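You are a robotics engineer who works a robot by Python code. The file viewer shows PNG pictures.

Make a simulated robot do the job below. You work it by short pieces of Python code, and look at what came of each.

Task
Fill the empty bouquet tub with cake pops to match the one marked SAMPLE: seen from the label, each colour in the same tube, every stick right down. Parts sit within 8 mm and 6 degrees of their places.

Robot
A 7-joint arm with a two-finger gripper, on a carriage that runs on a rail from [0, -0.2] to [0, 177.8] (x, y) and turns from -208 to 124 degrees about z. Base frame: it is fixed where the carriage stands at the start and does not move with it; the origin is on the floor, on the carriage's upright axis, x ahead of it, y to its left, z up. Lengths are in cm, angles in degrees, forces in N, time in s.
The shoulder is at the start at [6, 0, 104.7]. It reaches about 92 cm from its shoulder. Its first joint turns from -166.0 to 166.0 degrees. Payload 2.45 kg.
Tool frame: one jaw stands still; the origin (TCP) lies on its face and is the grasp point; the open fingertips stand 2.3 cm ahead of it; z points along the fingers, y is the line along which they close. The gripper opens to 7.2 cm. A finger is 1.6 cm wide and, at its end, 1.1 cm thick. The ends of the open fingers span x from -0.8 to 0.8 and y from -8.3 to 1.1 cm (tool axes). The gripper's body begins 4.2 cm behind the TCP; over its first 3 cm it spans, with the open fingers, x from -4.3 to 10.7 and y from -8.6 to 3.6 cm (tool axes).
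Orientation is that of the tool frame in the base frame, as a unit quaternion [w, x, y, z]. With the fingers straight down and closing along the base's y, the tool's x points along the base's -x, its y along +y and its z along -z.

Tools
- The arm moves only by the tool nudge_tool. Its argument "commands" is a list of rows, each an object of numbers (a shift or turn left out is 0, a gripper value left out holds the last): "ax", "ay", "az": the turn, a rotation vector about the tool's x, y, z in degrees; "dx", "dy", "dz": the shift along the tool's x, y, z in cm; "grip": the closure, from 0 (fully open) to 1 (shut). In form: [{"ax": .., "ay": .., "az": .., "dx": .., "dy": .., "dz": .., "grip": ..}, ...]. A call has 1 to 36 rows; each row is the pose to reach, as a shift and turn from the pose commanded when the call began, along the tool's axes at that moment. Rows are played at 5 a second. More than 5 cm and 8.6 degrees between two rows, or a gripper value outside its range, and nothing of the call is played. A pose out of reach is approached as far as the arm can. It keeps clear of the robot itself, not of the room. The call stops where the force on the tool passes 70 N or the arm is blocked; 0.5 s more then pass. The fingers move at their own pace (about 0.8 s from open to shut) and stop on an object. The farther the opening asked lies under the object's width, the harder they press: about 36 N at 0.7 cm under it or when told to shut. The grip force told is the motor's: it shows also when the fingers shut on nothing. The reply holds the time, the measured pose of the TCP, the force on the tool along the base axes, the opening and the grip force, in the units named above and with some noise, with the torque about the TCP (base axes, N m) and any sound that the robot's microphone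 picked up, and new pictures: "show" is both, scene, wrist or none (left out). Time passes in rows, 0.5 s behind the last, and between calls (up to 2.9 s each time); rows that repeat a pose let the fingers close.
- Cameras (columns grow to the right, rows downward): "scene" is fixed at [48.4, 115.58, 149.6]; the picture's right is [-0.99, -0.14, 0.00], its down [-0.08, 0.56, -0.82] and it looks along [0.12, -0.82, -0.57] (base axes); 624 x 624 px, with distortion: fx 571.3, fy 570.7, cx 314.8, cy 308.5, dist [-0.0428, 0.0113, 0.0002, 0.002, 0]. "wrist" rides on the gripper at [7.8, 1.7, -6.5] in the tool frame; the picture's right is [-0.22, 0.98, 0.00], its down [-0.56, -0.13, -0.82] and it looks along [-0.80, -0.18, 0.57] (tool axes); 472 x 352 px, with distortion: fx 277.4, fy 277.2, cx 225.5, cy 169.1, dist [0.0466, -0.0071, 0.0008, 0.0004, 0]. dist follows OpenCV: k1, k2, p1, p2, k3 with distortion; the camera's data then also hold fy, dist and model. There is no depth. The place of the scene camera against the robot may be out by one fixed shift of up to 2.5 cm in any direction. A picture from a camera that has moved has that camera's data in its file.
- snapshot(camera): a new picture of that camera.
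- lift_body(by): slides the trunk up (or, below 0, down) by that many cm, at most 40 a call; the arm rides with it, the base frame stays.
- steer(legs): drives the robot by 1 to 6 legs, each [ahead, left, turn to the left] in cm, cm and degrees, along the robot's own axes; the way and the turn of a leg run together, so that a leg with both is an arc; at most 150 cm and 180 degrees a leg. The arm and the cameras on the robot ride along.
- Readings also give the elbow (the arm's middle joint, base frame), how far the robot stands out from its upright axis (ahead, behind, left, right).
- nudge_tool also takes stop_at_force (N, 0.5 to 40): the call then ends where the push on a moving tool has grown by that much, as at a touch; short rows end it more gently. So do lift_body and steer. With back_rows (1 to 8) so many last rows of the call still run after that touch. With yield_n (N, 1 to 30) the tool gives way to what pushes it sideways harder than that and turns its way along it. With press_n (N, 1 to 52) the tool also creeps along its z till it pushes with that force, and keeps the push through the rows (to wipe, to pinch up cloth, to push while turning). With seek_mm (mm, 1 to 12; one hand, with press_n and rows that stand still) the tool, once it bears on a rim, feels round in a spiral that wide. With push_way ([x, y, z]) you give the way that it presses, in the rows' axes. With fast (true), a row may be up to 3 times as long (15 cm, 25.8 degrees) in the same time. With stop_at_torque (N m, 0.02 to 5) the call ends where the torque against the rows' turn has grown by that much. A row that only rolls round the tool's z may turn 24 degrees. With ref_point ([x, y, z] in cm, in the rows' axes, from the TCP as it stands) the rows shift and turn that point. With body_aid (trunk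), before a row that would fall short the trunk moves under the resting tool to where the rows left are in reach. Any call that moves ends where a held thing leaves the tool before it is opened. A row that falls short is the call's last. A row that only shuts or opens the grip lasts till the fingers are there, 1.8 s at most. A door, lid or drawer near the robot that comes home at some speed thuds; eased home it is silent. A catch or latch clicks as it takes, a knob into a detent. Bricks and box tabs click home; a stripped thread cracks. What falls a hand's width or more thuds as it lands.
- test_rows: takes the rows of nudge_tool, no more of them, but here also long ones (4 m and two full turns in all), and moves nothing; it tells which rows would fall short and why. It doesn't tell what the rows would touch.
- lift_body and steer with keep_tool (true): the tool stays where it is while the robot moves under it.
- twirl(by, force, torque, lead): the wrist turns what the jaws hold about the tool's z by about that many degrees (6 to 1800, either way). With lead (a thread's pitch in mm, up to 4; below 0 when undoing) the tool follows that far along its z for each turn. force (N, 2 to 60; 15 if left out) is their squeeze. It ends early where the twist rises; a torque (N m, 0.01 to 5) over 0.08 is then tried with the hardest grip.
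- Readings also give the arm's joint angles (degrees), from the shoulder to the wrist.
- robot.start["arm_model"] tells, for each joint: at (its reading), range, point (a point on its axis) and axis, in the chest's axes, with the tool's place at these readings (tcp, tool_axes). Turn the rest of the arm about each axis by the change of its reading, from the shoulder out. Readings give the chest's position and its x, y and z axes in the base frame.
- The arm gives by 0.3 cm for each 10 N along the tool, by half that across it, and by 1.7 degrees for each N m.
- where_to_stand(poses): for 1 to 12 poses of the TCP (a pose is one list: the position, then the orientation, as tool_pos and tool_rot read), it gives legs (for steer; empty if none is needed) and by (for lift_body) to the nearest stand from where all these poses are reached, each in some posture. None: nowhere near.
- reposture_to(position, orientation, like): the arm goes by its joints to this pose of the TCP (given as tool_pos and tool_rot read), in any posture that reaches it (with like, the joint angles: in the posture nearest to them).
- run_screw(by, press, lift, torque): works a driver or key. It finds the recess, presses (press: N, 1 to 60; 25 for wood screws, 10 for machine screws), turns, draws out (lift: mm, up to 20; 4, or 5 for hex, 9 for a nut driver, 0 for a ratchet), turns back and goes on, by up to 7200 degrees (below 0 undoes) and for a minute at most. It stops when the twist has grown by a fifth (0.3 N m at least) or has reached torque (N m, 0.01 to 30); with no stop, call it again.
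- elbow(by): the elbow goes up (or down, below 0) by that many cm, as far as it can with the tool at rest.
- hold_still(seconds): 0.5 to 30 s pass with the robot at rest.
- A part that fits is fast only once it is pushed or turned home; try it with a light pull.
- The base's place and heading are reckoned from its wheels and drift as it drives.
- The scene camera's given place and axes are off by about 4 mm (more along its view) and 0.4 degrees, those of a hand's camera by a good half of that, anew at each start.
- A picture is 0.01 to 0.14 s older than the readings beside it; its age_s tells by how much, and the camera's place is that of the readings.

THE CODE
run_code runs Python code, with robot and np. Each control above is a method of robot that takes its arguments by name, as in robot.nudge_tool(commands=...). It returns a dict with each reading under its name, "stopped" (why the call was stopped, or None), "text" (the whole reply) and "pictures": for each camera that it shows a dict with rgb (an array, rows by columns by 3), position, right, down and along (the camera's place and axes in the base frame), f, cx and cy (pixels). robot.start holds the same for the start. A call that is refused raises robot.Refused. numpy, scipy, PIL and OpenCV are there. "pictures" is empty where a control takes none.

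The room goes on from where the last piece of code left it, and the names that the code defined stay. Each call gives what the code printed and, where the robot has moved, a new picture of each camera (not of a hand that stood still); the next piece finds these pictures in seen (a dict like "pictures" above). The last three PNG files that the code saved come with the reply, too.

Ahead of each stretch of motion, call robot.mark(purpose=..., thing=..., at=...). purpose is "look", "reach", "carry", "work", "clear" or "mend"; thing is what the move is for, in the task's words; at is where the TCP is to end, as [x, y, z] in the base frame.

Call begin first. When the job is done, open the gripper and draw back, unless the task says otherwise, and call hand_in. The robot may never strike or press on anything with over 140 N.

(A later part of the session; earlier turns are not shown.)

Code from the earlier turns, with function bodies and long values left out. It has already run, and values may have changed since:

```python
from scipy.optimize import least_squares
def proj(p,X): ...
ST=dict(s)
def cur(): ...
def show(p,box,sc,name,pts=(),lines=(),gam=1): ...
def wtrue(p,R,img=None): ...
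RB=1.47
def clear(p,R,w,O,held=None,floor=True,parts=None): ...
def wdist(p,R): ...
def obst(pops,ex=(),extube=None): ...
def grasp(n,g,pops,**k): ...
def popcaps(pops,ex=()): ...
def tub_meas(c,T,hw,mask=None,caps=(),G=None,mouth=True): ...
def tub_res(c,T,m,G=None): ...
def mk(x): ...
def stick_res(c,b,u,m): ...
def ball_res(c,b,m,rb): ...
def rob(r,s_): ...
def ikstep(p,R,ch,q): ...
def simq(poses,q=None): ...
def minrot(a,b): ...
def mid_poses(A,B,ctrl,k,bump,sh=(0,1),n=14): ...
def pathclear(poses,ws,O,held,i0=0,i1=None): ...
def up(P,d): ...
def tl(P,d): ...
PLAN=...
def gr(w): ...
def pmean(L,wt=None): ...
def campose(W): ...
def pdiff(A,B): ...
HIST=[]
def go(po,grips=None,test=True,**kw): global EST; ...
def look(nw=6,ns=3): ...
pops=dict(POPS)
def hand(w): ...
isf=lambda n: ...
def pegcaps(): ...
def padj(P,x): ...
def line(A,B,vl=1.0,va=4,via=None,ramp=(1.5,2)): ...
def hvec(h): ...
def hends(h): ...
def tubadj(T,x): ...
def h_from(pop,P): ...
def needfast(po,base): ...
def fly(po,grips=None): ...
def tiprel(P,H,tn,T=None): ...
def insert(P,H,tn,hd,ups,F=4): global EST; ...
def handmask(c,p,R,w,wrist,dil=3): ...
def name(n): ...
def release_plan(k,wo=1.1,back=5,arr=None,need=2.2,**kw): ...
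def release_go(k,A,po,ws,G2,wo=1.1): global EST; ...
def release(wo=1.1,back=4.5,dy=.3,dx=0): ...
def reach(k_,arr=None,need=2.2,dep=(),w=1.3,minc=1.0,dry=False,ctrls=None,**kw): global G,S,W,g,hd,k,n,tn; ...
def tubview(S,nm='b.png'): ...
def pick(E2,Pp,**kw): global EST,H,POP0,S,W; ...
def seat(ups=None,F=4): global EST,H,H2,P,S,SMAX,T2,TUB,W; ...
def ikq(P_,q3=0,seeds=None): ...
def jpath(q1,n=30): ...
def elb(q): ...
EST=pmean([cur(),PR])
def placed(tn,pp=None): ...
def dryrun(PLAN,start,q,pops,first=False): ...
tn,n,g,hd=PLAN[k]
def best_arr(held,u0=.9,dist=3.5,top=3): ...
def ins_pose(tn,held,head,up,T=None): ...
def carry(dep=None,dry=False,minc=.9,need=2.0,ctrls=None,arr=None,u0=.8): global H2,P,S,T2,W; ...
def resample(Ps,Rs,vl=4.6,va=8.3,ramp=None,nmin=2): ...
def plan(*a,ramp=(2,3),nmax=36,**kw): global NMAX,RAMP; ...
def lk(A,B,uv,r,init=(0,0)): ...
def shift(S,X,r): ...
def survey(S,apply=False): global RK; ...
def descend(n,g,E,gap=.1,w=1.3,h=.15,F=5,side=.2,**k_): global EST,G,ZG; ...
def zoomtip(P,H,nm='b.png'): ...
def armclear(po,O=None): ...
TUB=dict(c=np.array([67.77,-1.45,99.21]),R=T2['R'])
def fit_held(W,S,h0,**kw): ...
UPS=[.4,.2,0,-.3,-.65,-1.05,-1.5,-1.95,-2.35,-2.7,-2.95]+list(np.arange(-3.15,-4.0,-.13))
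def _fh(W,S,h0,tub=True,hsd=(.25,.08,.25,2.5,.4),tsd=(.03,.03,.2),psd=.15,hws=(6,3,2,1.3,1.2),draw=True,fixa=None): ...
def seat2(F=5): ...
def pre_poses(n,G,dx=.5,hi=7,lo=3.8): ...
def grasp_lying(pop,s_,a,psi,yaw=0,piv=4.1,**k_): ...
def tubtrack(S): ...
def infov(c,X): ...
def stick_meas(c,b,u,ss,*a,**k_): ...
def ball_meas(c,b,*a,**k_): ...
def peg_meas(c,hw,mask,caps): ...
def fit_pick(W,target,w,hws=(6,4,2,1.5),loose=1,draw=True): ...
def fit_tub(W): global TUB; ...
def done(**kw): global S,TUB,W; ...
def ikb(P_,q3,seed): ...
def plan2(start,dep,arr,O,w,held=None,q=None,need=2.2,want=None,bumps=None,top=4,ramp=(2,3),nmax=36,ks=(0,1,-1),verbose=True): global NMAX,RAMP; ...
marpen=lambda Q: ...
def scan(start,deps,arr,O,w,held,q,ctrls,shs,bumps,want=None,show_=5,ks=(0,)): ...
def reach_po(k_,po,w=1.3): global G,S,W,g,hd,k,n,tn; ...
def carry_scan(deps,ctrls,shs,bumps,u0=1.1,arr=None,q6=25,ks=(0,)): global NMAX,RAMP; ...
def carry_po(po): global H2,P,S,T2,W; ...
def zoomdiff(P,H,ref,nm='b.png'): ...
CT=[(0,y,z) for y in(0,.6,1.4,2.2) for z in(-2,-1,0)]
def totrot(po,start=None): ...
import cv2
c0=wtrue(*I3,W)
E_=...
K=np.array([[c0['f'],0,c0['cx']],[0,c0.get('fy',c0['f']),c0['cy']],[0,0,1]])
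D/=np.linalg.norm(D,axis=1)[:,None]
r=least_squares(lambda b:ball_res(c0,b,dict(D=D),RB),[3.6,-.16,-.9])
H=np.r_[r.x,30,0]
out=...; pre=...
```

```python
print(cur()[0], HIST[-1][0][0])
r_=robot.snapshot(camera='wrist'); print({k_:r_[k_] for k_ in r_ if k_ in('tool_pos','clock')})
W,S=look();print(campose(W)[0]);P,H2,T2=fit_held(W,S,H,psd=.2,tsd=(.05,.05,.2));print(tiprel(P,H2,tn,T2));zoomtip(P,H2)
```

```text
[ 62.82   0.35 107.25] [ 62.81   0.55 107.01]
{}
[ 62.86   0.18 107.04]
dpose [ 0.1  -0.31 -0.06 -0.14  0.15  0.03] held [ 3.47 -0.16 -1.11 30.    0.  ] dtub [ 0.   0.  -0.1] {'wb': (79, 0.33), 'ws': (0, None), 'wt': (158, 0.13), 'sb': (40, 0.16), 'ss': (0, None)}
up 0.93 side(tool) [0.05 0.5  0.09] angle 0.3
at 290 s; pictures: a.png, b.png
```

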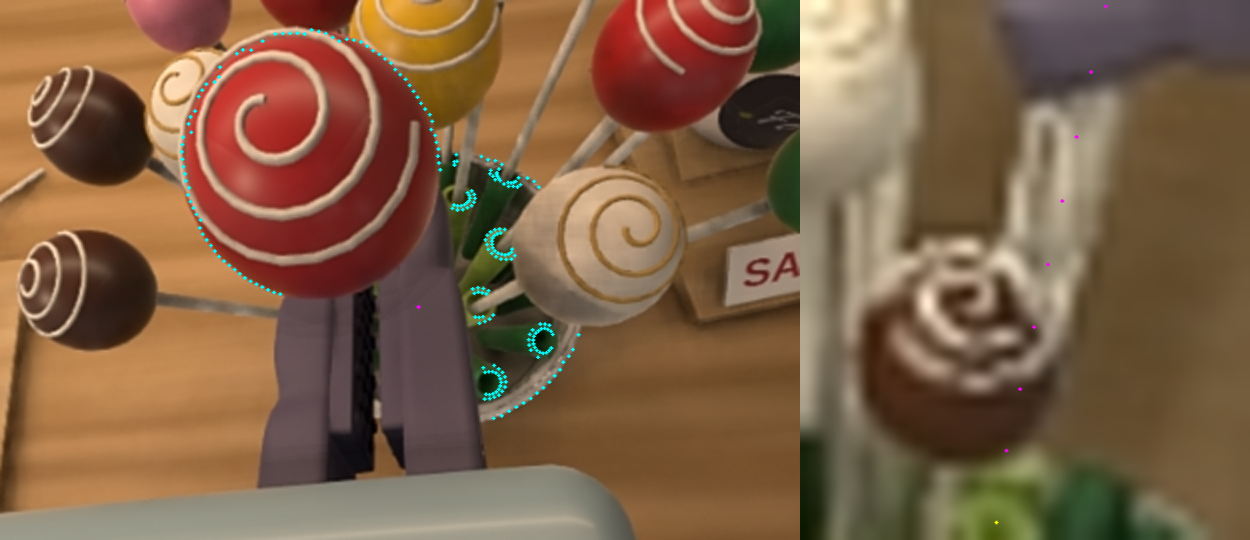

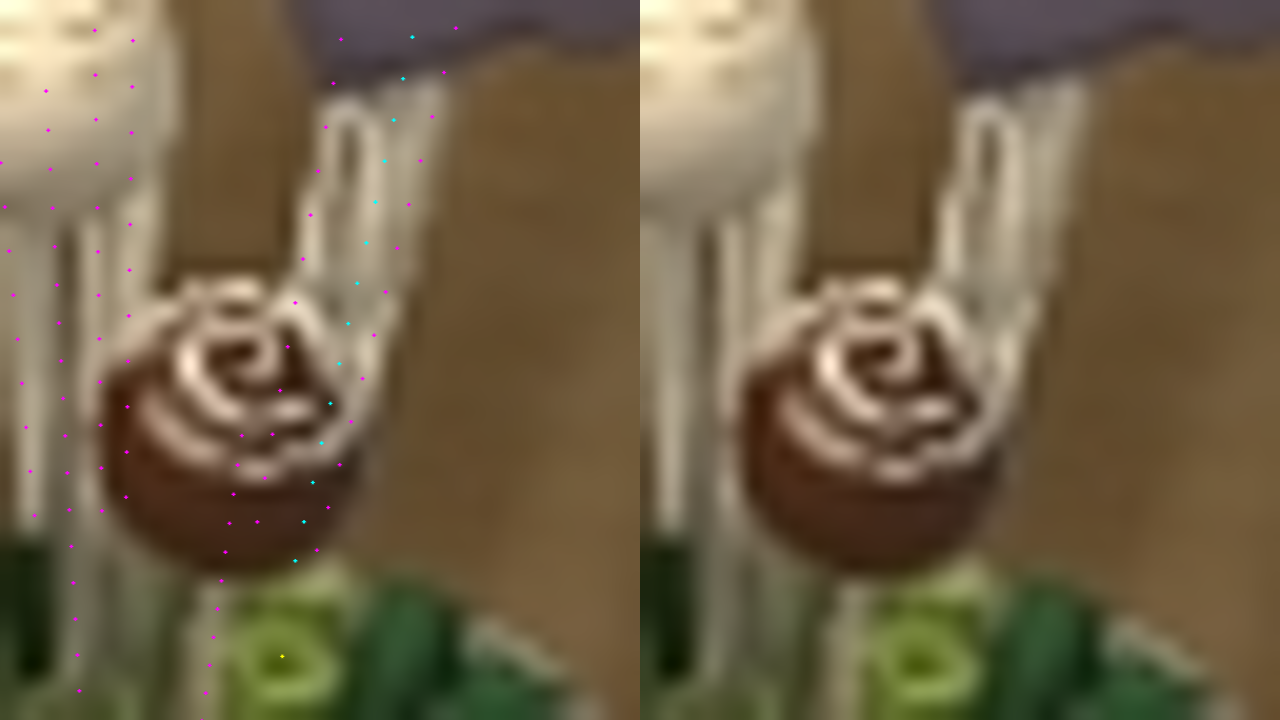

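```python
seat(ups=[.8,.6,.45,.35],F=5); zoomtip(P,H2)
```

```text
up 0.93 side(tool) [0.05 0.5  0.09] angle 0.3
clear (1.05, 'm0-@i95')
t 291.5 p [62.91, 0.74, 106.5] F [-0.6, -0.2, 0.0] w 0.38 33.3 q [40.1, 45.6, -11.5, 86.4, 95.7, 59.6, 28.4] ch [0.04, 44.15, 104.66] stop None
["joints allow a turn about the tool's z of: [140.0, -200.0]"]
  read-cmd [-0.02  0.28  0.11 -0.02  0.12 -0.07] cam-cmd [-0.14  0.25 -0.05 -0.03  0.29  0.03]
up 0.40 side(tool) [-0.03 -0.17 -0.05] angle 0.1
dpose [ 0.07 -0.08  0.   -0.05  0.16  0.03] held [ 3.43 -0.15 -1.12 30.    0.  ] dtub [ 0.    0.   -0.07] {'wb': (78, 0.44), 'ws': (0, None), 'wt': (207, 0.12), 'sb': (36, 0.18), 'ss': (0, None)}
up 0.34 side(tool) [-0.03 -0.07 -0.04] angle 0.3
at 292 s; pictures: scene, wrist, a.png, b.png
```

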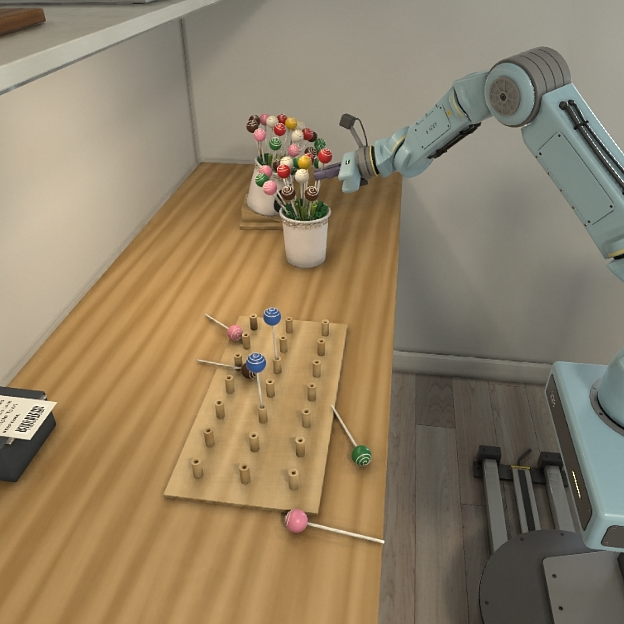

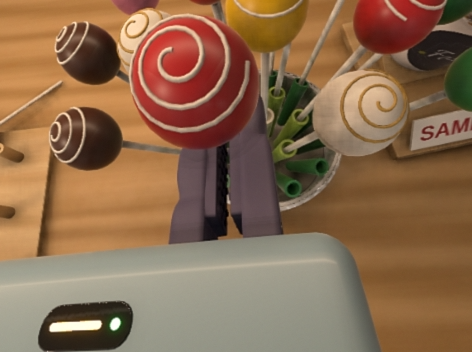

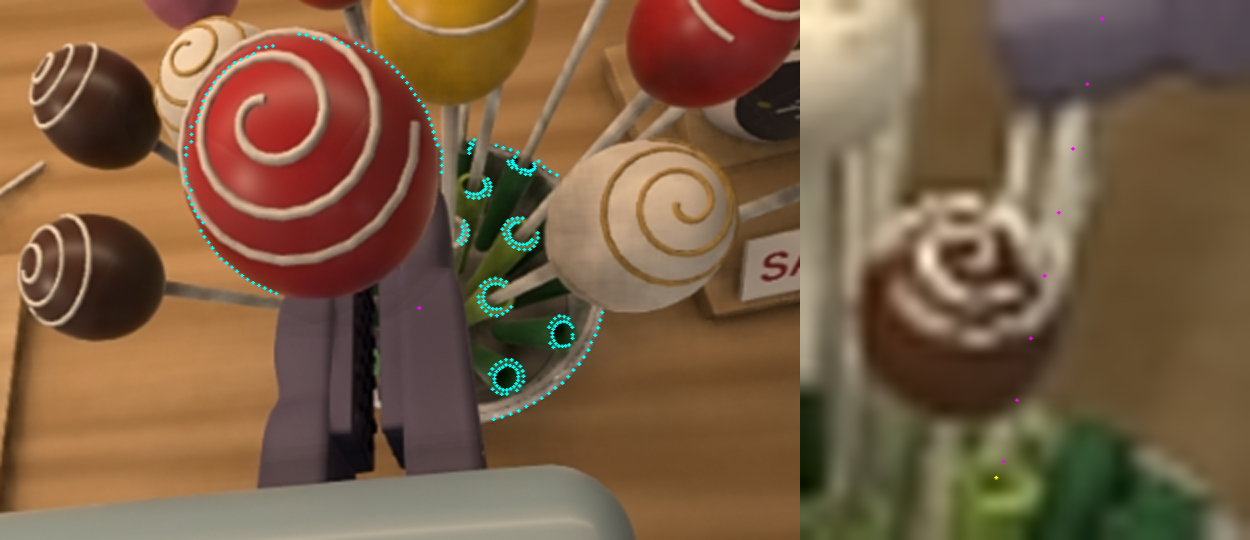

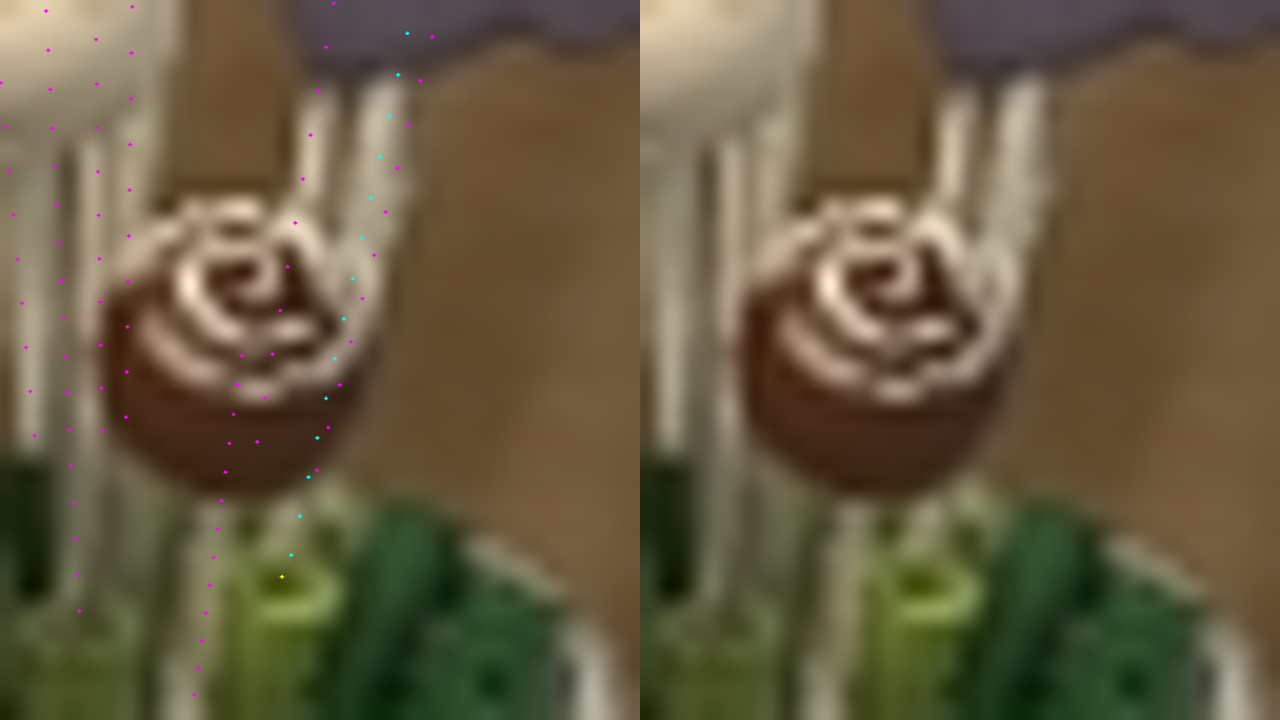

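```python
H2[3]+=.45; seat(ups=[.25,.12]+UPS[2:],F=5)
```

```text
up 0.34 side(tool) [ 0.02 -0.07  0.04] angle 0.2
clear (1.03, 'm0-@i95')
t 295.4 p [63.65, 0.34, 102.96] F [-0.5, 0.0, 0.0] w 0.38 33.1 q [40.4, 49.7, -10.9, 85.0, 98.2, 60.3, 24.8] ch [0.03, 44.15, 104.66] stop stopped in row 17: the force on the tool changed by as much as was asked; the commanded pose now lies on the row's line, as far along as the tool got
["joints allow a turn about the tool's z of: [150.0, -200.0]", "stopped in row 17: the force on the tool changed by as much as was asked; the commanded pose now lies on the row's line, as far along as the tool got"]
  read-cmd [-0.19  0.32  0.69 -0.03 -0.34 -0.18] cam-cmd [-0.12  0.2   0.51 -0.15 -0.23 -0.07]
up -3.28 side(tool) [ 0.01 -0.17  0.02] angle 0.3
dpose [ 0.05 -0.17 -0.1  -0.09  0.1   0.08] held [ 3.44 -0.14 -1.12 30.45  0.  ] dtub [-0.    0.   -0.11] {'wb': (77, 0.59), 'ws': (0, None), 'wt': (225, 0.13), 'sb': (35, 0.2), 'ss': (1, 0.0)}
up -3.40 side(tool) [0.02 0.   0.03] angle 0.2
at 295 s; pictures: scene, wrist, a.png
```

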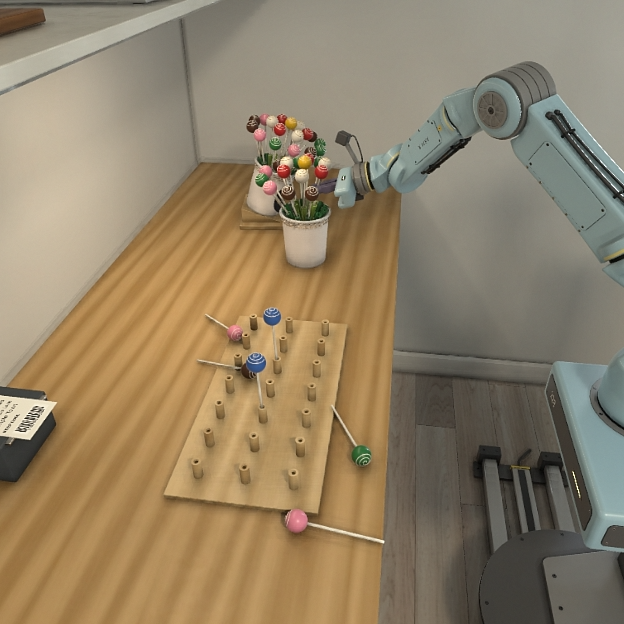

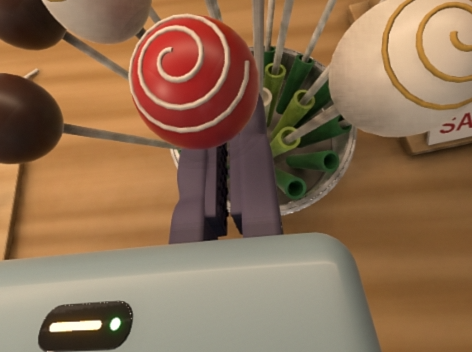

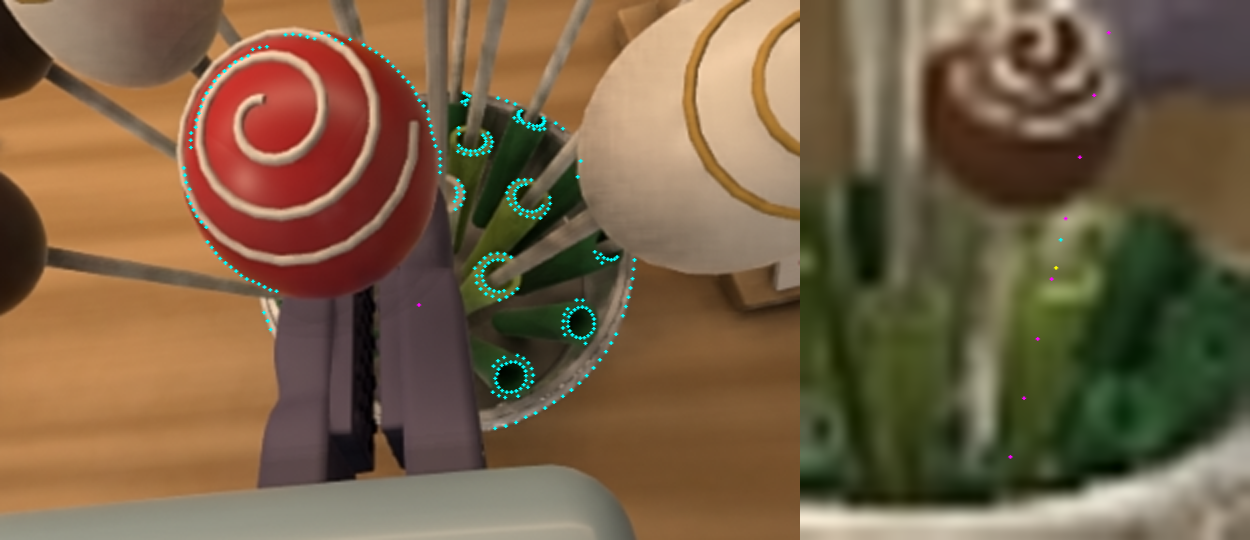

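```python
done(dx=0); print(ST['wrist_force'])
```

```text
release clear (1.11, 'm0-@i95_s')
t 297.0 p [59.39, 0.25, 104.34] F [-0.3, -0.3, -1.2] w 1.08 0.2 q [43.1, 45.2, -11.1, 91.9, 95.6, 64.0, 21.3] ch [0.03, 44.16, 104.66] stop None
["joints allow a turn about the tool's z of: [150.0, -190.0]"]
  read-cmd [-0.07  0.3   0.16  0.05 -0.16 -0.2 ] cam-cmd [-0.05  0.13  0.11 -0.04 -0.05  0.17]
rack 7 [ 0.  -0.1] 0.37
blue1 [ 0.22 -0.16] 0.05; blue2 [ 0.16 -0.18] 0.04; pink1 [ 0.18 -0.08] 0.14; brown1 [ 0.09 -0.09] 0.08; green2 [0. 0.] 0.02; pink2 [0.01 0.01] 0.01
tub (array([-0.12,  0.29]), 0.01759983040392399) sample (array([-0.07,  0.4 ]), 0.25668150186538696)
tub [-0.12  0.29] 0.01759983040392399 [67.68 -1.41 99.21]
fit_tub [-0.   -0.12 -0.02 -0.07  0.04 -0.03  0.    0.   -0.01] 295 0.12 [67.68 -1.41 99.21] -2.24
[-0.3, -0.3, -1.2]
at 297 s; pictures: scene, wrist
```

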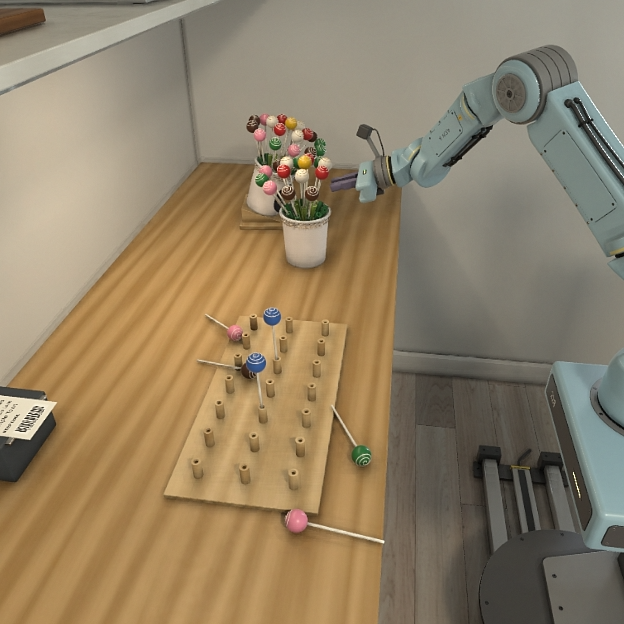

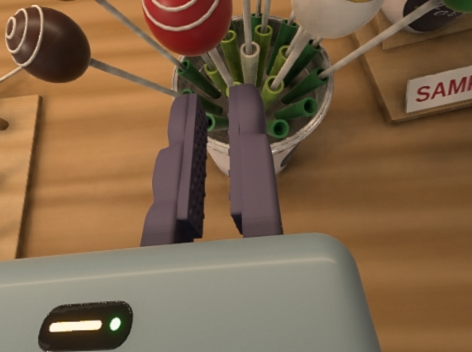

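```python
print(pops['brown1'],pops['pink1'],pops['pink2'],pops['green2'])
for s_ in (3.3,4,5,5.4,5.7,6):
  for a_ in (5,12,20):
    p_,R_,zg_=grasp('brown1',(s_,a_,0),pops);G2=(p_,R_)
    held=hends(h_from(pops['brown1'],G2))
    print(s_,a_,'zg %.2f'%zg_,[clear(*P_,1.3,obst(pops,['brown1'])) for P_ in [G2]+pre_poses('brown1',G2,dx=.3)],'ins',[clear(*ins_pose('o230',held,h_,-3.4),1.1,obst(pops)) for h_ in(-3,10)],round(wdist(p_,R_),1))
```

```text
[array([70.54, 42.57, 86.01]), array([81.49, 38.84, 84.02])] [array([75.76, 32.62, 86.08]), array([84.13, 24.64, 84.12])] [array([57.45, 70.56, 85.34]), array([45.84, 71.48, 83.92])] [array([49.83, 58.15, 85.28]), array([55.49, 47.89, 84.88])]
3.3 5 zg 1.64 [(-0.78, 'm1-peg22'), (3.86, 'body-blue1'), (1.04, 'm0-peg22')] ins [(1.39, 'm0-@i215_s'), (1.56, 'm0-@i215_s')] 69.4
3.3 12 zg 1.60 [(-0.78, 'm1-peg22'), (2.3, 'body-blue1'), (0.98, 'm0-peg22')] ins [(1.4, 'm0-@i215_s'), (1.6, 'm0-@i215_s')] 67.1
3.3 20 zg 1.71 [(-0.78, 'm1-peg22'), (0.58, 'body-blue1'), (0.43, 'ft-blue1')] ins [(1.5, 'm0-@i215_s'), (1.69, 'm0-@i215_s')] 64.5
4 5 zg 1.75 [(-0.43, 'm1-peg22'), (4.12, 'cam-blue1'), (1.1, 'm0-peg22')] ins [(1.27, 'm0-@i215_s'), (1.49, 'm0-@i215_s')] 70.1
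4 12 zg 1.72 [(-0.54, 'm1-peg22'), (2.92, 'body-blue1'), (0.97, 'm0-peg22')] ins [(1.29, 'm0-@i215_s'), (1.54, 'm0-@i215_s')] 67.8
4 20 zg 1.83 [(-0.67, 'm1-peg22'), (1.14, 'body-blue1'), (0.65, 'ft-blue1')] ins [(1.41, 'm0-@i215_s'), (1.62, 'm0-@i215_s')] 65.1
5 5 zg 1.92 [(0.15, 'f0-floor'), (4.04, 'cam-blue1'), (1.3, 'm0-peg22')] ins [(1.14, 'm0-@i215_s'), (1.44, 'm0-@i215_s')] 71.0
5 12 zg 1.89 [(0.15, 'f0-floor'), (3.64, 'cam-blue1'), (1.0, 'm0-peg22')] ins [(1.17, 'm0-@i215_s'), (1.49, 'm0-@i215_s')] 68.7
5 20 zg 2.00 [(-0.14, 'm2-peg22'), (2.0, 'body-blue1'), (0.87, 'm0-peg22')] ins [(1.3, 'm0-@i215_s'), (1.53, 'm0-@i215_s')] 66.0
5.4 5 zg 1.99 [(0.15, 'f0-floor'), (4.05, 'cam-blue1'), (1.53, 'm0-peg22')] ins [(1.1, 'm0-@i215_s'), (1.43, 'm0-@i215_s')] 71.4
5.4 12 zg 1.96 [(0.15, 'f0-floor'), (3.53, 'cam-blue1'), (1.15, 'm0-peg22')] ins [(1.14, 'm0-@i215_s'), (1.47, 'm0-@i215_s')] 69.1
5.4 20 zg 2.07 [(0.15, 'f0-floor'), (2.36, 'body-blue1'), (0.89, 'm0-peg22')] ins [(1.26, 'm0-@i215_s'), (1.51, 'm0-@i215_s')] 66.4
5.7 5 zg 2.04 [(0.15, 'f0-floor'), (4.08, 'cam-blue1'), (1.73, 'm0-peg22')] ins [(1.05, 'm0-@i215_s'), (1.4, 'm0-@i215_s')] 71.7
5.7 12 zg 2.01 [(0.15, 'f0-floor'), (3.46, 'cam-blue1'), (1.32, 'm0-peg22')] ins [(1.1, 'm0-@i215_s'), (1.46, 'm0-@i215_s')] 69.3
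5.7 20 zg 2.12 [(0.15, 'f0-floor'), (2.63, 'body-blue1'), (0.97, 'm0-peg22')] ins [(1.22, 'm0-@i215_s'), (1.48, 'm0-@i215_s')] 66.7
6 5 zg 2.09 [(0.15, 'f0-floor'), (4.13, 'cam-blue1'), (1.96, 'm0-peg22')] ins [(1.05, 'm0-@i215_s'), (1.27, 'f0-tubeo230')] 72.0
6 12 zg 2.06 [(0.15, 'f0-floor'), (3.4, 'cam-blue1'), (1.52, 'm0-peg22')] ins [(1.09, 'm0-@i215_s'), (1.25, 'f0-tubeo230')] 69.6
6 20 zg 2.17 [(0.15, 'f0-floor'), (2.9, 'body-blue1'), (1.12, 'm0-peg22')] ins [(1.19, 'm0-@i215_s'), (1.29, 'f0-tubeo230')] 66.9
at 297 s; pictures: none, as the robot has not moved
```

```python
for s_ in (5.2,5.7,6.2,6.5,6.8,7.1):
  for a_ in (5,12):
    p_,R_,zg_=grasp('brown1',(s_,a_,0),pops,h=0);G2=(p_,R_)
    held=hends(h_from(pops['brown1'],G2))
    print(s_,a_,'zg %.2f'%zg_,p_,clear(*G2,1.3,obst(pops,['brown1']),floor=False),'ins',[clear(*ins_pose('o230',held,h_,-3.4),1.1,obst(pops)) for h_ in(-3,10)],round(wdist(p_,R_),1))
```

```text
5.2 5 zg 1.81 [75.7  41.34 86.93] (0.66, 'm2-peg22') ins [(1.01, 'm0-@i215_s'), (1.29, 'm0-@i215_s')] 71.2
5.2 12 zg 1.77 [75.49 41.41 86.9 ] (0.38, 'm2-peg22') ins [(1.05, 'm0-@i215_s'), (1.34, 'm0-@i215_s')] 68.9
5.7 5 zg 1.89 [76.17 41.18 86.93] (1.16, 'm2-peg22') ins [(0.95, 'm0-@i215_s'), (1.26, 'm0-@i215_s')] 71.7
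5.7 12 zg 1.86 [75.95 41.26 86.9 ] (0.87, 'm2-peg22') ins [(0.99, 'm0-@i215_s'), (1.32, 'm0-@i215_s')] 69.4
6.2 5 zg 1.98 [76.64 41.02 86.93] (1.66, 'm2-peg22') ins [(0.9, 'm0-@i215_s'), (1.07, 'f0-tubeo230')] 72.2
6.2 12 zg 1.94 [76.42 41.1  86.9 ] (1.36, 'm2-peg22') ins [(0.94, 'm0-@i215_s'), (1.03, 'f0-tubeo230')] 69.8
6.5 5 zg 2.03 [76.93 40.93 86.93] (1.96, 'm2-peg22') ins [(0.77, 'f0-tubeo230'), (0.77, 'f0-tubeo230')] 72.5
6.5 12 zg 1.99 [76.69 41.   86.9 ] (1.65, 'm2-peg22') ins [(0.74, 'f0-tubeo230'), (0.74, 'f0-tubeo230')] 70.1
6.8 5 zg 2.08 [77.21 40.83 86.93] (2.26, 'm2-peg22') ins [(0.47, 'f0-tubeo230'), (0.47, 'f0-tubeo230')] 72.8
6.8 12 zg 2.05 [76.97 40.91 86.9 ] (1.95, 'm2-peg22') ins [(0.45, 'f0-tubeo230'), (0.45, 'f0-tubeo230')] 70.4
7.1 5 zg 2.06 [77.49 40.73 86.86] (2.55, 'm2-peg22') ins [(0.18, 'f0-tubeo230'), (0.18, 'f0-tubeo230')] 73.0
7.1 12 zg 2.10 [77.25 40.82 86.9 ] (2.24, 'm2-peg22') ins [(0.16, 'f0-tubeo230'), (0.16, 'f0-tubeo230')] 70.7
at 297 s; pictures: none, as the robot has not moved
```

```python
PLAN[15]=('o230','brown1',(5.6,12,0),-3)
p_,R_,zg_=grasp('brown1',PLAN[15][2],pops);G2=(p_,R_)
arr=[up(tl(G2,[0,0,-7]),[0,0,5.5]),tl(G2,[0,0,-7]),tl(G2,[0,0,-3.8])]
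print([clear(*P_,1.3,obst(pops)) for P_ in arr])
out=scan(EST,[[up(EST,[-2,2,2.5])]],arr,obst(pops),1.3,None,None,CT,[(0,1)],[(-3,0,4),(0,0,6)],want=lambda Q:max(0,18-Q[:,5].min())*.3,ks=(0,-1,1),show_=8)
for o in out[:4]: Q,e=simq(o[8]);print(totrot(o[8]),Q[:,5].min().round(),armclear(o[8]),pathclear(o[8][2:],[1.3]*len(o[8][2:]),obst(pops),None,0,-3))
```

```text
[(6.28, 'm1-blue1'), (3.41, 'cam-blue1'), (1.46, 'm0-peg22')]
25.2 [1, (0, 1.4, 0), (0, 1), (0, 0, 6), 46, 8, array([ -2.,  64., -11.,  51., -10.,  75.,  -9.])] 24 (0.91, 'f0-@i155', 0)
25.3 [1, (0, 1.4, 0), (0, 1), (-3, 0, 4), 46, 8, array([ -2.,  64., -12.,  51., -10.,  75.,  -9.])] 24 (0.92, 'f0-@i155', 0)
25.8 [1, (0, 2.2, -2), (0, 1), (-3, 0, 4), 46, 9, array([ -0.,  64.,  -7.,  51., -15.,  74.,  -7.])] 25 (0.91, 'f0-@i155', 0)
25.8 [1, (0, 2.2, -2), (0, 1), (0, 0, 6), 45, 10, array([ -0.,  64.,  -7.,  51., -15.,  74.,  -7.])] 25 (0.91, 'f0-@i155', 0)
25.9 [1, (0, 1.4, -2), (0, 1), (-3, 0, 4), 46, 8, array([ -1.,  64.,  -8.,  51., -14.,  74.,  -7.])] 25 (0.91, 'f0-@i155', 0)
25.9 [1, (0, 2.2, -1), (0, 1), (0, 0, 6), 46, 9, array([ -1.,  64.,  -8.,  51., -14.,  74.,  -7.])] 25 (0.9, 'f0-@i155', 0)
25.9 [1, (0, 1.4, -2), (0, 1), (0, 0, 6), 46, 9, array([ -1.,  64.,  -8.,  51., -14.,  74.,  -7.])] 25 (0.91, 'f0-@i155', 0)
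25.9 [1, (0, 2.2, -1), (0, 1), (-3, 0, 4), 46, 9, array([ -1.,  64.,  -8.,  51., -14.,  74.,  -7.])] 25 (0.91, 'f0-@i155', 0)
(163, np.float64(8.3), 58, np.float64(4.6)) 64.0 (7.7, 'blue1') (2.46, 'f0-@i155', 0)
(163, np.float64(8.2), 57, np.float64(4.6)) 63.0 (7.7, 'blue1') (2.97, 'f0-@i155', 0)
(166, np.float64(8.0), 57, np.float64(4.5)) 62.0 (7.7, 'blue1') (2.6, 'f0-@i155', 0)
(166, np.float64(8.1), 58, np.float64(4.5)) 62.0 (7.7, 'blue1') (2.21, 'f0-@i155', 0)
at 297 s; pictures: none, as the robot has not moved
```

```python
out=scan(EST,[[up(EST,[-3,2,1.3])]],arr,obst(pops),1.3,None,None,[(0,1.4,0),(0,1.4,-1),(0,2.2,-1)],[(0,1)],[(-3,0,5),(0,0,6)],want=lambda Q:max(0,18-Q[:,5].min())*.3,ks=(0,),show_=4)
o=out[0];c=pathclear(o[8][2:],[1.3]*len(o[8][2:]),obst(pops),None,0,-3);print(c)
assert o[-1][0]>1.0 and c[0]>2
reach_po(15,o[8]); E2,Pp=fit_pick(W,n,1.3)
```

```text
25.2 [1, (0, 1.4, 0), (0, 1), (-3, 0, 5), 46, 8, array([ -2.,  64., -11.,  51., -10.,  75.,  -9.])] 24 (1.49, 'f0-@i155', 0)
25.3 [1, (0, 1.4, 0), (0, 1), (0, 0, 6), 46, 7, array([ -2.,  64., -12.,  51., -10.,  75.,  -9.])] 24 (1.49, 'f0-@i155', 0)
25.9 [1, (0, 2.2, -1), (0, 1), (-3, 0, 5), 46, 9, array([ -1.,  64.,  -8.,  51., -14.,  74.,  -7.])] 25 (1.47, 'f0-@i155', 0)
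25.9 [1, (0, 2.2, -1), (0, 1), (0, 0, 6), 46, 9, array([ -1.,  64.,  -8.,  51., -14.,  74.,  -8.])] 25 (1.47, 'f0-@i155', 0)
(3.57, 'f0-@o110', 2)
t 302.2 p [75.71, 41.61, 91.19] F [0.9, 0.3, 0.1] w 1.26 0.0 q [-2.2, 63.7, -11.2, 51.3, -10.1, 74.7, -9.3] ch [0.04, 44.16, 104.66] stop None
["joints allow a turn about the tool's z of: [210.0, -180.0]"]
  read-cmd [-0.    0.27  0.34  0.34 -0.22  0.17] cam-cmd [ 0.01  0.27  0.31  0.25 -0.35  0.23]
dpose [-0.1   0.   -0.2   0.03  0.   -0.05] pegs 34 0.4
brown1 [ 0.01  0.04 -0.   -0.01 -0.02  0.  ] n 0 19 med None 0.09
at 302 s; pictures: scene, wrist, a.png
```

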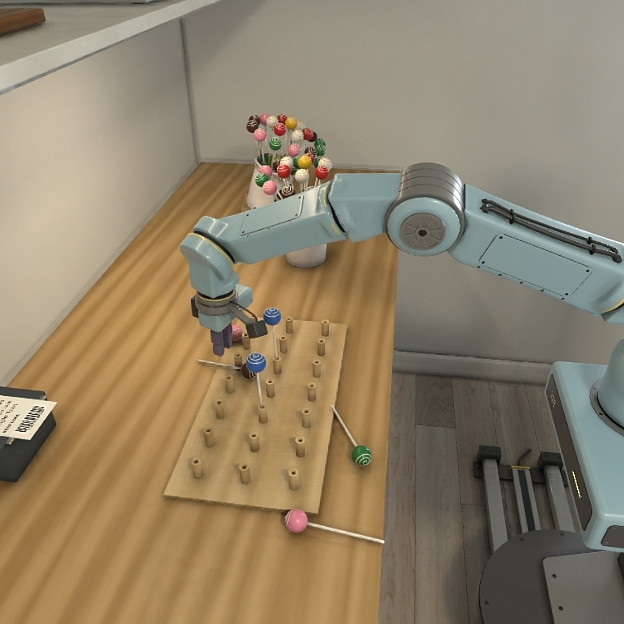

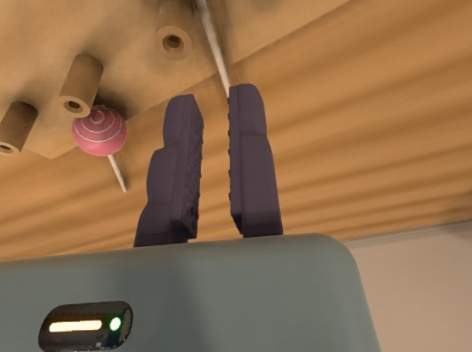

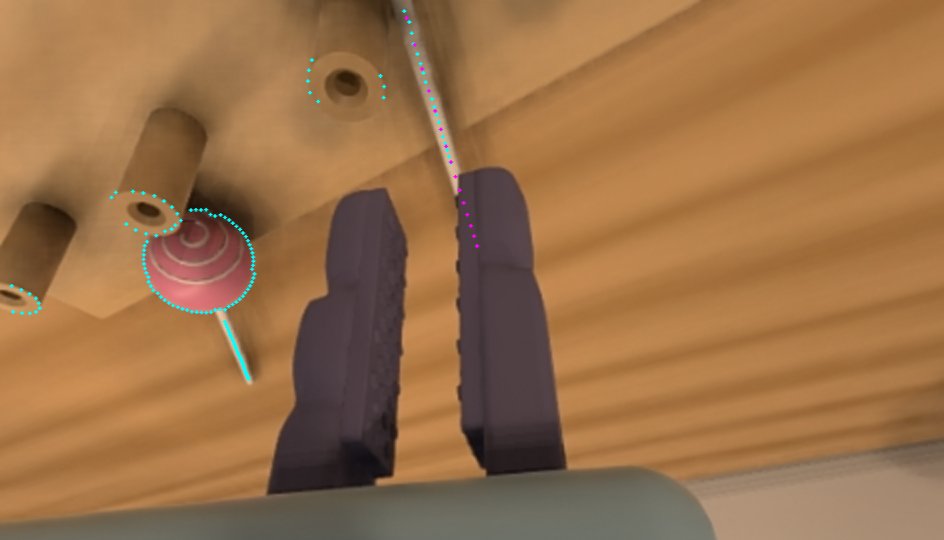

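```python
pick(E2,Pp,gap=.05,h=-0.08); print(n in pops, ST['gripper_width'], ST['wrist_force'])
```

```text
zg 1.76 d [ 0.15  0.38 -4.06] others (0.77, 'm2-peg22') own (0.04, 'f0-brown1_s')
t 304.9 p [75.89, 41.02, 87.09] F [-0.2, -1.4, 1.1] w 0.42 33.7 q [-1.6, 67.4, -10.8, 50.5, -9.0, 71.5, -8.3] ch [0.03, 44.15, 104.66] stop None
["joints allow a turn about the tool's z of: [210.0, -180.0]"]
  read-cmd [ 0.1  -0.04  0.27  0.06  0.17 -0.  ] cam-cmd [ 0.22 -0.02  0.24  0.03  0.09  0.19]
h0 [ 5.48 -0.16  0.6  12.    0.  ]
dpose [ 0.  0.  0. -0.  0.  0.] held [ 5.5  -0.19  0.76 12.11  0.09] dtub [0. 0. 0.] {'wb': (37, 0.3), 'ws': (23, 0.1)}
False 0.42 [-0.2, -1.4, 1.1]
at 305 s; pictures: scene, wrist, a.png
```

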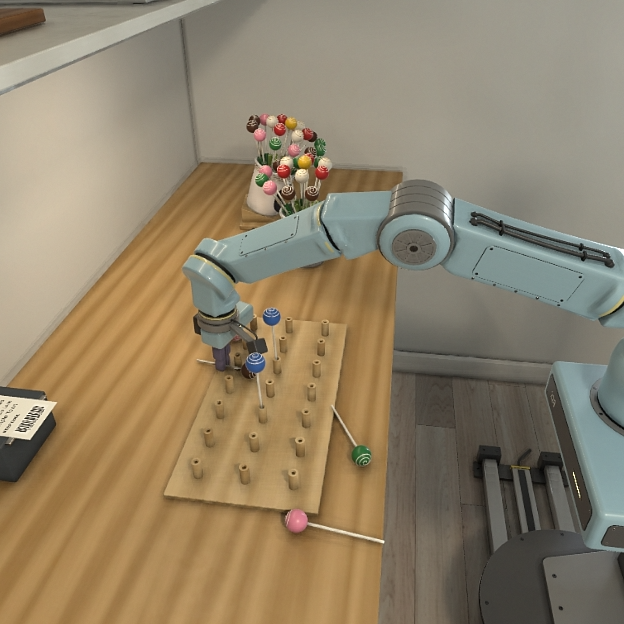

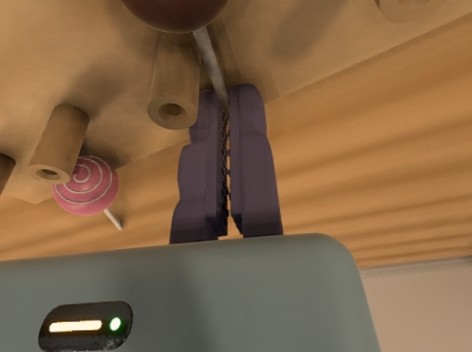

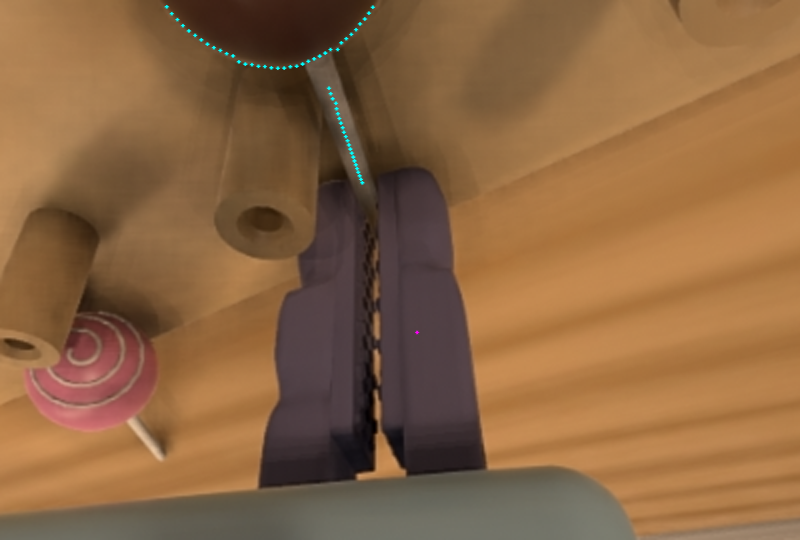

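```python
pre,out=carry_scan([[[0,0,4],[0,-3,10]],[[0,-1,9]]],[(0,0,0),(0,1,-1),(0,1,0),(0,1.8,0),(0,1.8,-1)],[(0,1),(.15,1)],[(-6,0,6),(-6,0,10),(-10,0,8)],ks=(0,))
for o in out: po=pre+o[8];Q,e=simq(po);print(totrot(po),Q[:,5].min().round(),armclear(po),pathclear(po[3:],[.42]*len(po[3:]),obst(pops),hends(H),0,-4))
```

```text
arr [-0.74 -0.25  0.62] [(2.05, 'm0-@i215'), (2.48, 'm0-@i215'), (3.1, 'm0-@i215'), (4.13, 'm0-@i215')] end (1.72, 'm0-@i215')
28.1 [1, (0, 1, 0), (0, 1), (-6, 0, 10), 45, 8, array([ 54.,  59.,  -0.,  78., 103.,  80.,  35.])] 28 (0.94, 'held-blue1', 1)
28.1 [1, (0, 1, 0), (0, 1), (-10, 0, 8), 45, 10, array([ 54.,  59.,  -0.,  78., 103.,  80.,  35.])] 28 (0.64, 'held-blue1', 2)
28.3 [1, (0, 1.8, 0), (0, 1), (-6, 0, 6), 45, 8, array([ 53.,  59.,  -2.,  78., 104.,  81.,  35.])] 28 (0.84, 'held-blue1', 2)
28.3 [2, (0, 1.8, 0), (0, 1), (-6, 0, 6), 45, 8, array([ 53.,  59.,  -2.,  78., 104.,  81.,  35.])] 28 (1.1, 'held-blue1', 1)
28.4 [2, (0, 1, 0), (0, 1), (-6, 0, 6), 44, 10, array([ 56.,  59.,   3.,  78., 102.,  78.,  34.])] 28 (1.09, 'held-blue1', 1)
28.4 [1, (0, 1, 0), (0, 1), (-6, 0, 6), 45, 9, array([ 56.,  59.,   4.,  78., 102.,  78.,  34.])] 28 (0.77, 'held-blue1', 2)
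(194, np.float64(8.2), 72, np.float64(4.5)) 59.0 (4.5, 'blue1') (0.94, 'held-blue1', 0)
(194, np.float64(8.2), 73, np.float64(4.5)) 55.0 (4.5, 'blue1') (0.64, 'held-blue1', 1)
(191, np.float64(8.0), 70, np.float64(4.4)) 67.0 (4.5, 'blue1') (0.84, 'held-blue1', 1)
(191, np.float64(8.1), 69, np.float64(4.5)) 70.0 (4.5, 'blue1') (1.1, 'held-blue1', 0)
(194, np.float64(8.3), 69, np.float64(4.6)) 57.0 (4.5, 'blue1') (1.09, 'held-blue1', 0)
(194, np.float64(8.2), 69, np.float64(4.5)) 55.0 (4.5, 'blue1') (0.77, 'held-blue1', 1)
at 305 s; pictures: none, as the robot has not moved
```

```python
pre,out=carry_scan([[[1.3,.2,4.5],[1.5,-.5,11.5]]],[(0,1,0),(0,1.8,0)],[(0,1),(.1,1)],[(-6,0,6),(-8,0,6)],ks=(0,))
for o in out: po=pre+o[8];Q,e=simq(po);print(totrot(po),Q[:,5].min().round(),armclear(po),pathclear(po[2:],[.42]*len(po[2:]),obst(pops),hends(H),0,-4),pathclear(po[7:],[.42]*len(po[7:]),obst(pops),hends(H),0,-4),max(wdist(*P_) for P_ in po).round(1))
```

```text
arr [-0.74 -0.25  0.62] [(2.05, 'm0-@i215'), (2.48, 'm0-@i215'), (3.1, 'm0-@i215'), (4.13, 'm0-@i215')] end (1.72, 'm0-@i215')
28.4 [2, (0, 1.8, 0), (0, 1), (-6, 0, 6), 34, 12, array([ 53.,  59.,  -2.,  78., 104.,  81.,  35.])] 28 (1.86, 'f0-@i155', 20)
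28.5 [2, (0, 1.8, 0), (0, 1), (-8, 0, 6), 34, 13, array([ 52.,  59.,  -3.,  78., 104.,  82.,  35.])] 28 (2.53, 'm0-@i215', 24)
29.3 [2, (0, 1, 0), (0, 1), (-8, 0, 6), 34, 15, array([ 55.,  59.,   2.,  78., 103.,  79.,  34.])] 29 (2.5, 'm0-@i215', 25)
29.4 [2, (0, 1, 0), (0, 1), (-6, 0, 6), 34, 13, array([ 56.,  59.,   3.,  78., 102.,  78.,  34.])] 29 (1.72, 'held-@o110', 15)
30.2 [2, (0, 1, 0), (0.1, 1), (-6, 0, 6), 33, 11, array([ 54.,  59.,  -0.,  78., 103.,  80.,  35.])] 30 (1.28, 'held-@o110', 15)
30.3 [2, (0, 1, 0), (0.1, 1), (-8, 0, 6), 34, 13, array([ 53.,  59.,  -1.,  78., 103.,  81.,  35.])] 30 (2.54, 'm0-@i215', 26)
(191, np.float64(8.2), 73, np.float64(4.5)) 71.0 (4.5, 'blue1') (1.86, 'f0-@i155', 20) (1.86, 'f0-@i155', 15) 71.9
(191, np.float64(8.2), 74, np.float64(4.5)) 69.0 (4.5, 'blue1') (2.87, 'cam-blue1', 0) (2.88, 'held-@i215', 18) 71.8
(194, np.float64(8.1), 74, np.float64(4.4)) 56.0 (4.5, 'blue1') (2.85, 'cam-blue1', 0) (2.88, 'held-@i215', 19) 71.8
(194, np.float64(8.0), 73, np.float64(4.4)) 57.0 (4.5, 'blue1') (1.72, 'held-@o110', 15) (1.72, 'held-@o110', 10) 71.9
(194, np.float64(8.2), 73, np.float64(4.5)) 62.0 (4.5, 'blue1') (1.28, 'held-@o110', 15) (1.28, 'held-@o110', 10) 71.9
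(194, np.float64(8.2), 74, np.float64(4.5)) 61.0 (4.5, 'blue1') (2.85, 'm0-@i215', 25) (2.85, 'm0-@i215', 20) 71.9
at 305 s; pictures: none, as the robot has not moved
```

```python
carry_po(pre+out[1][8]); zoomtip(P,H2)
```

```text
t 311.3 p [59.91, -7.61, 103.27] F [0.1, -0.4, 0.9] w 0.42 33.7 q [51.5, 58.7, -5.0, 77.8, 104.5, 82.6, 35.8] ch [0.04, 44.15, 104.64] stop None
["joints allow a turn about the tool's z of: [140.0, -260.0]"]
  read-cmd [-0.27 -0.08  0.1   0.13 -0.08 -0.13] cam-cmd [-0.03 -0.17  0.08 -0.01  0.01 -0.11]
dpose [-0.13 -0.11  0.09 -0.04  0.03  0.02] held [ 5.47 -0.21  0.78 12.55 -0.26] dtub [ 0.  0. -0.] {'wb': (38, 0.27), 'ws': (11, 0.21), 'wt': (26, 0.4), 'sb': (38, 0.15), 'ss': (34, 0.07)}
up 1.35 side(tool) [-0.01  0.04 -0.04] angle 0.5
at 311 s; pictures: scene, wrist, a.png, b.png
```

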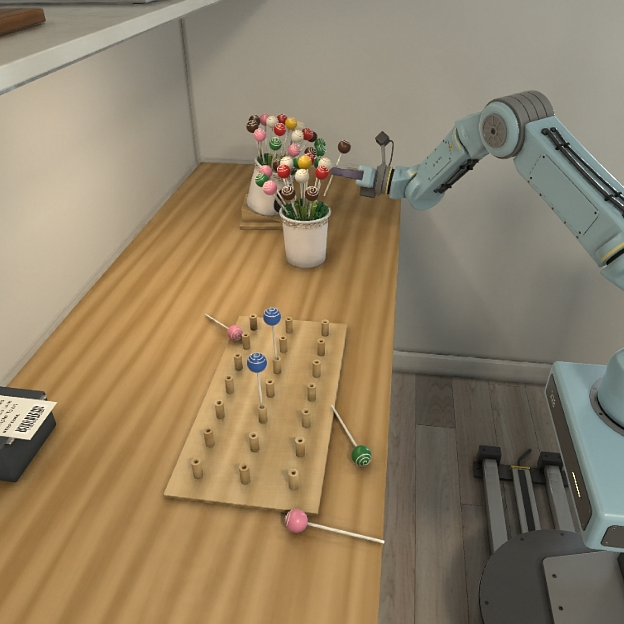

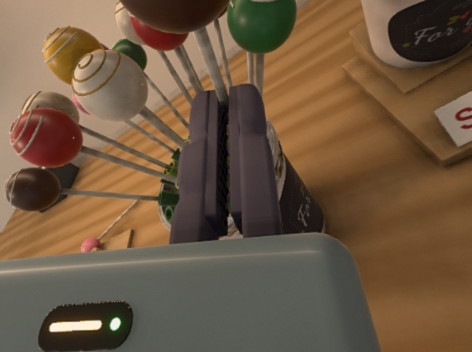

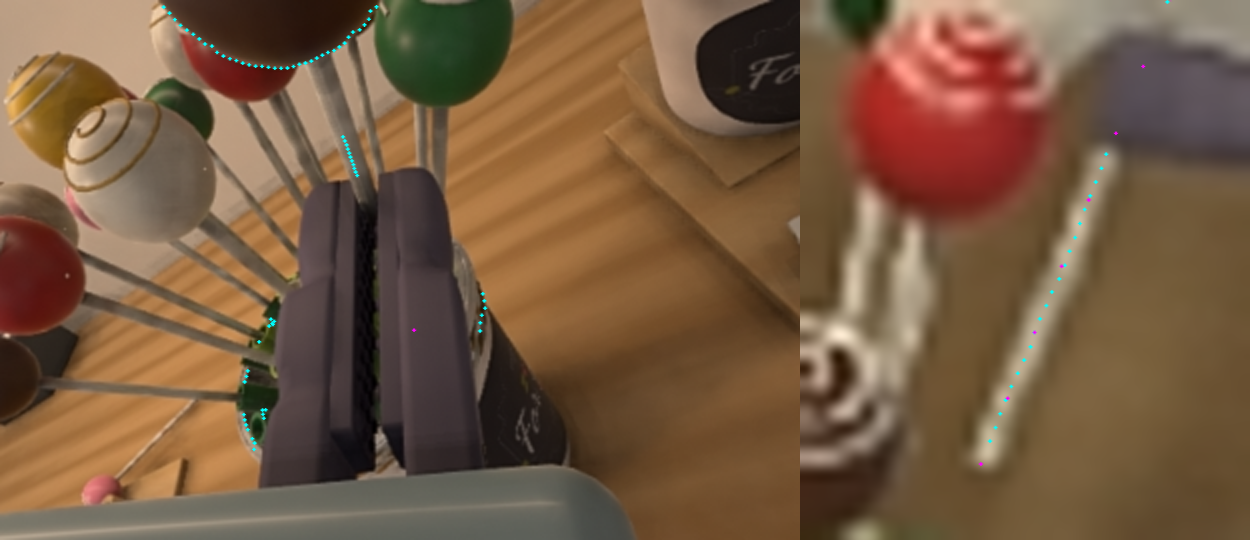

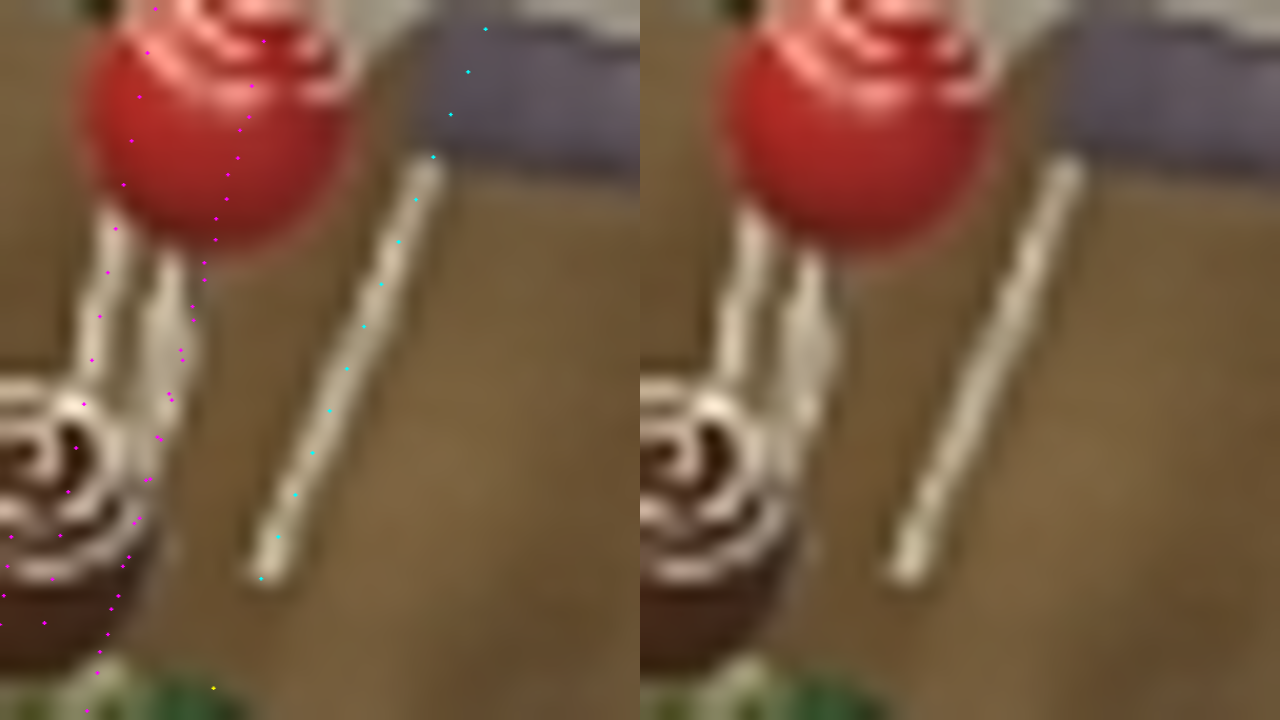

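```python
T_=dict(TUB);tubtrack(S);print(T_['c'],TUB['c']);survey(S,False)
B=np.array([v[0] for k_,v in pops.items() if k_[0]=='@'])
show(S,(250,135,360,235),9,'a.png',[proj(S,B),proj(S,np.vstack([np.linspace(*v,24)[4:17] for k_,v in pops.items() if k_[0]=='@']))])
c=wtrue(*P,W);show(c,(0,0,320,270),3,'b.png',[proj(c,B),proj(c,np.vstack([np.linspace(*v,24)[4:17] for k_,v in pops.items() if k_[0]=='@']))])
```

```text
tub [-0.12  0.28] 0.018758142367005348 [67.68 -1.41 99.21]
[67.68 -1.41 99.21] [67.68 -1.41 99.21]
rack 7 [ 0.02 -0.08] 0.43
blue1 [ 0.24 -0.16] 0.05; blue2 [ 0.03 -0.24] 0.05; pink1 [ 0.19 -0.07] 0.14; green2 [0. 0.] 0.02; pink2 [0.01 0.02] 0.01
tub (array([-0.12,  0.28]), 0.018758142367005348) sample (array([-0.06,  0.45]), 0.25790879130363464)
at 311 s; pictures: a.png, b.png
```

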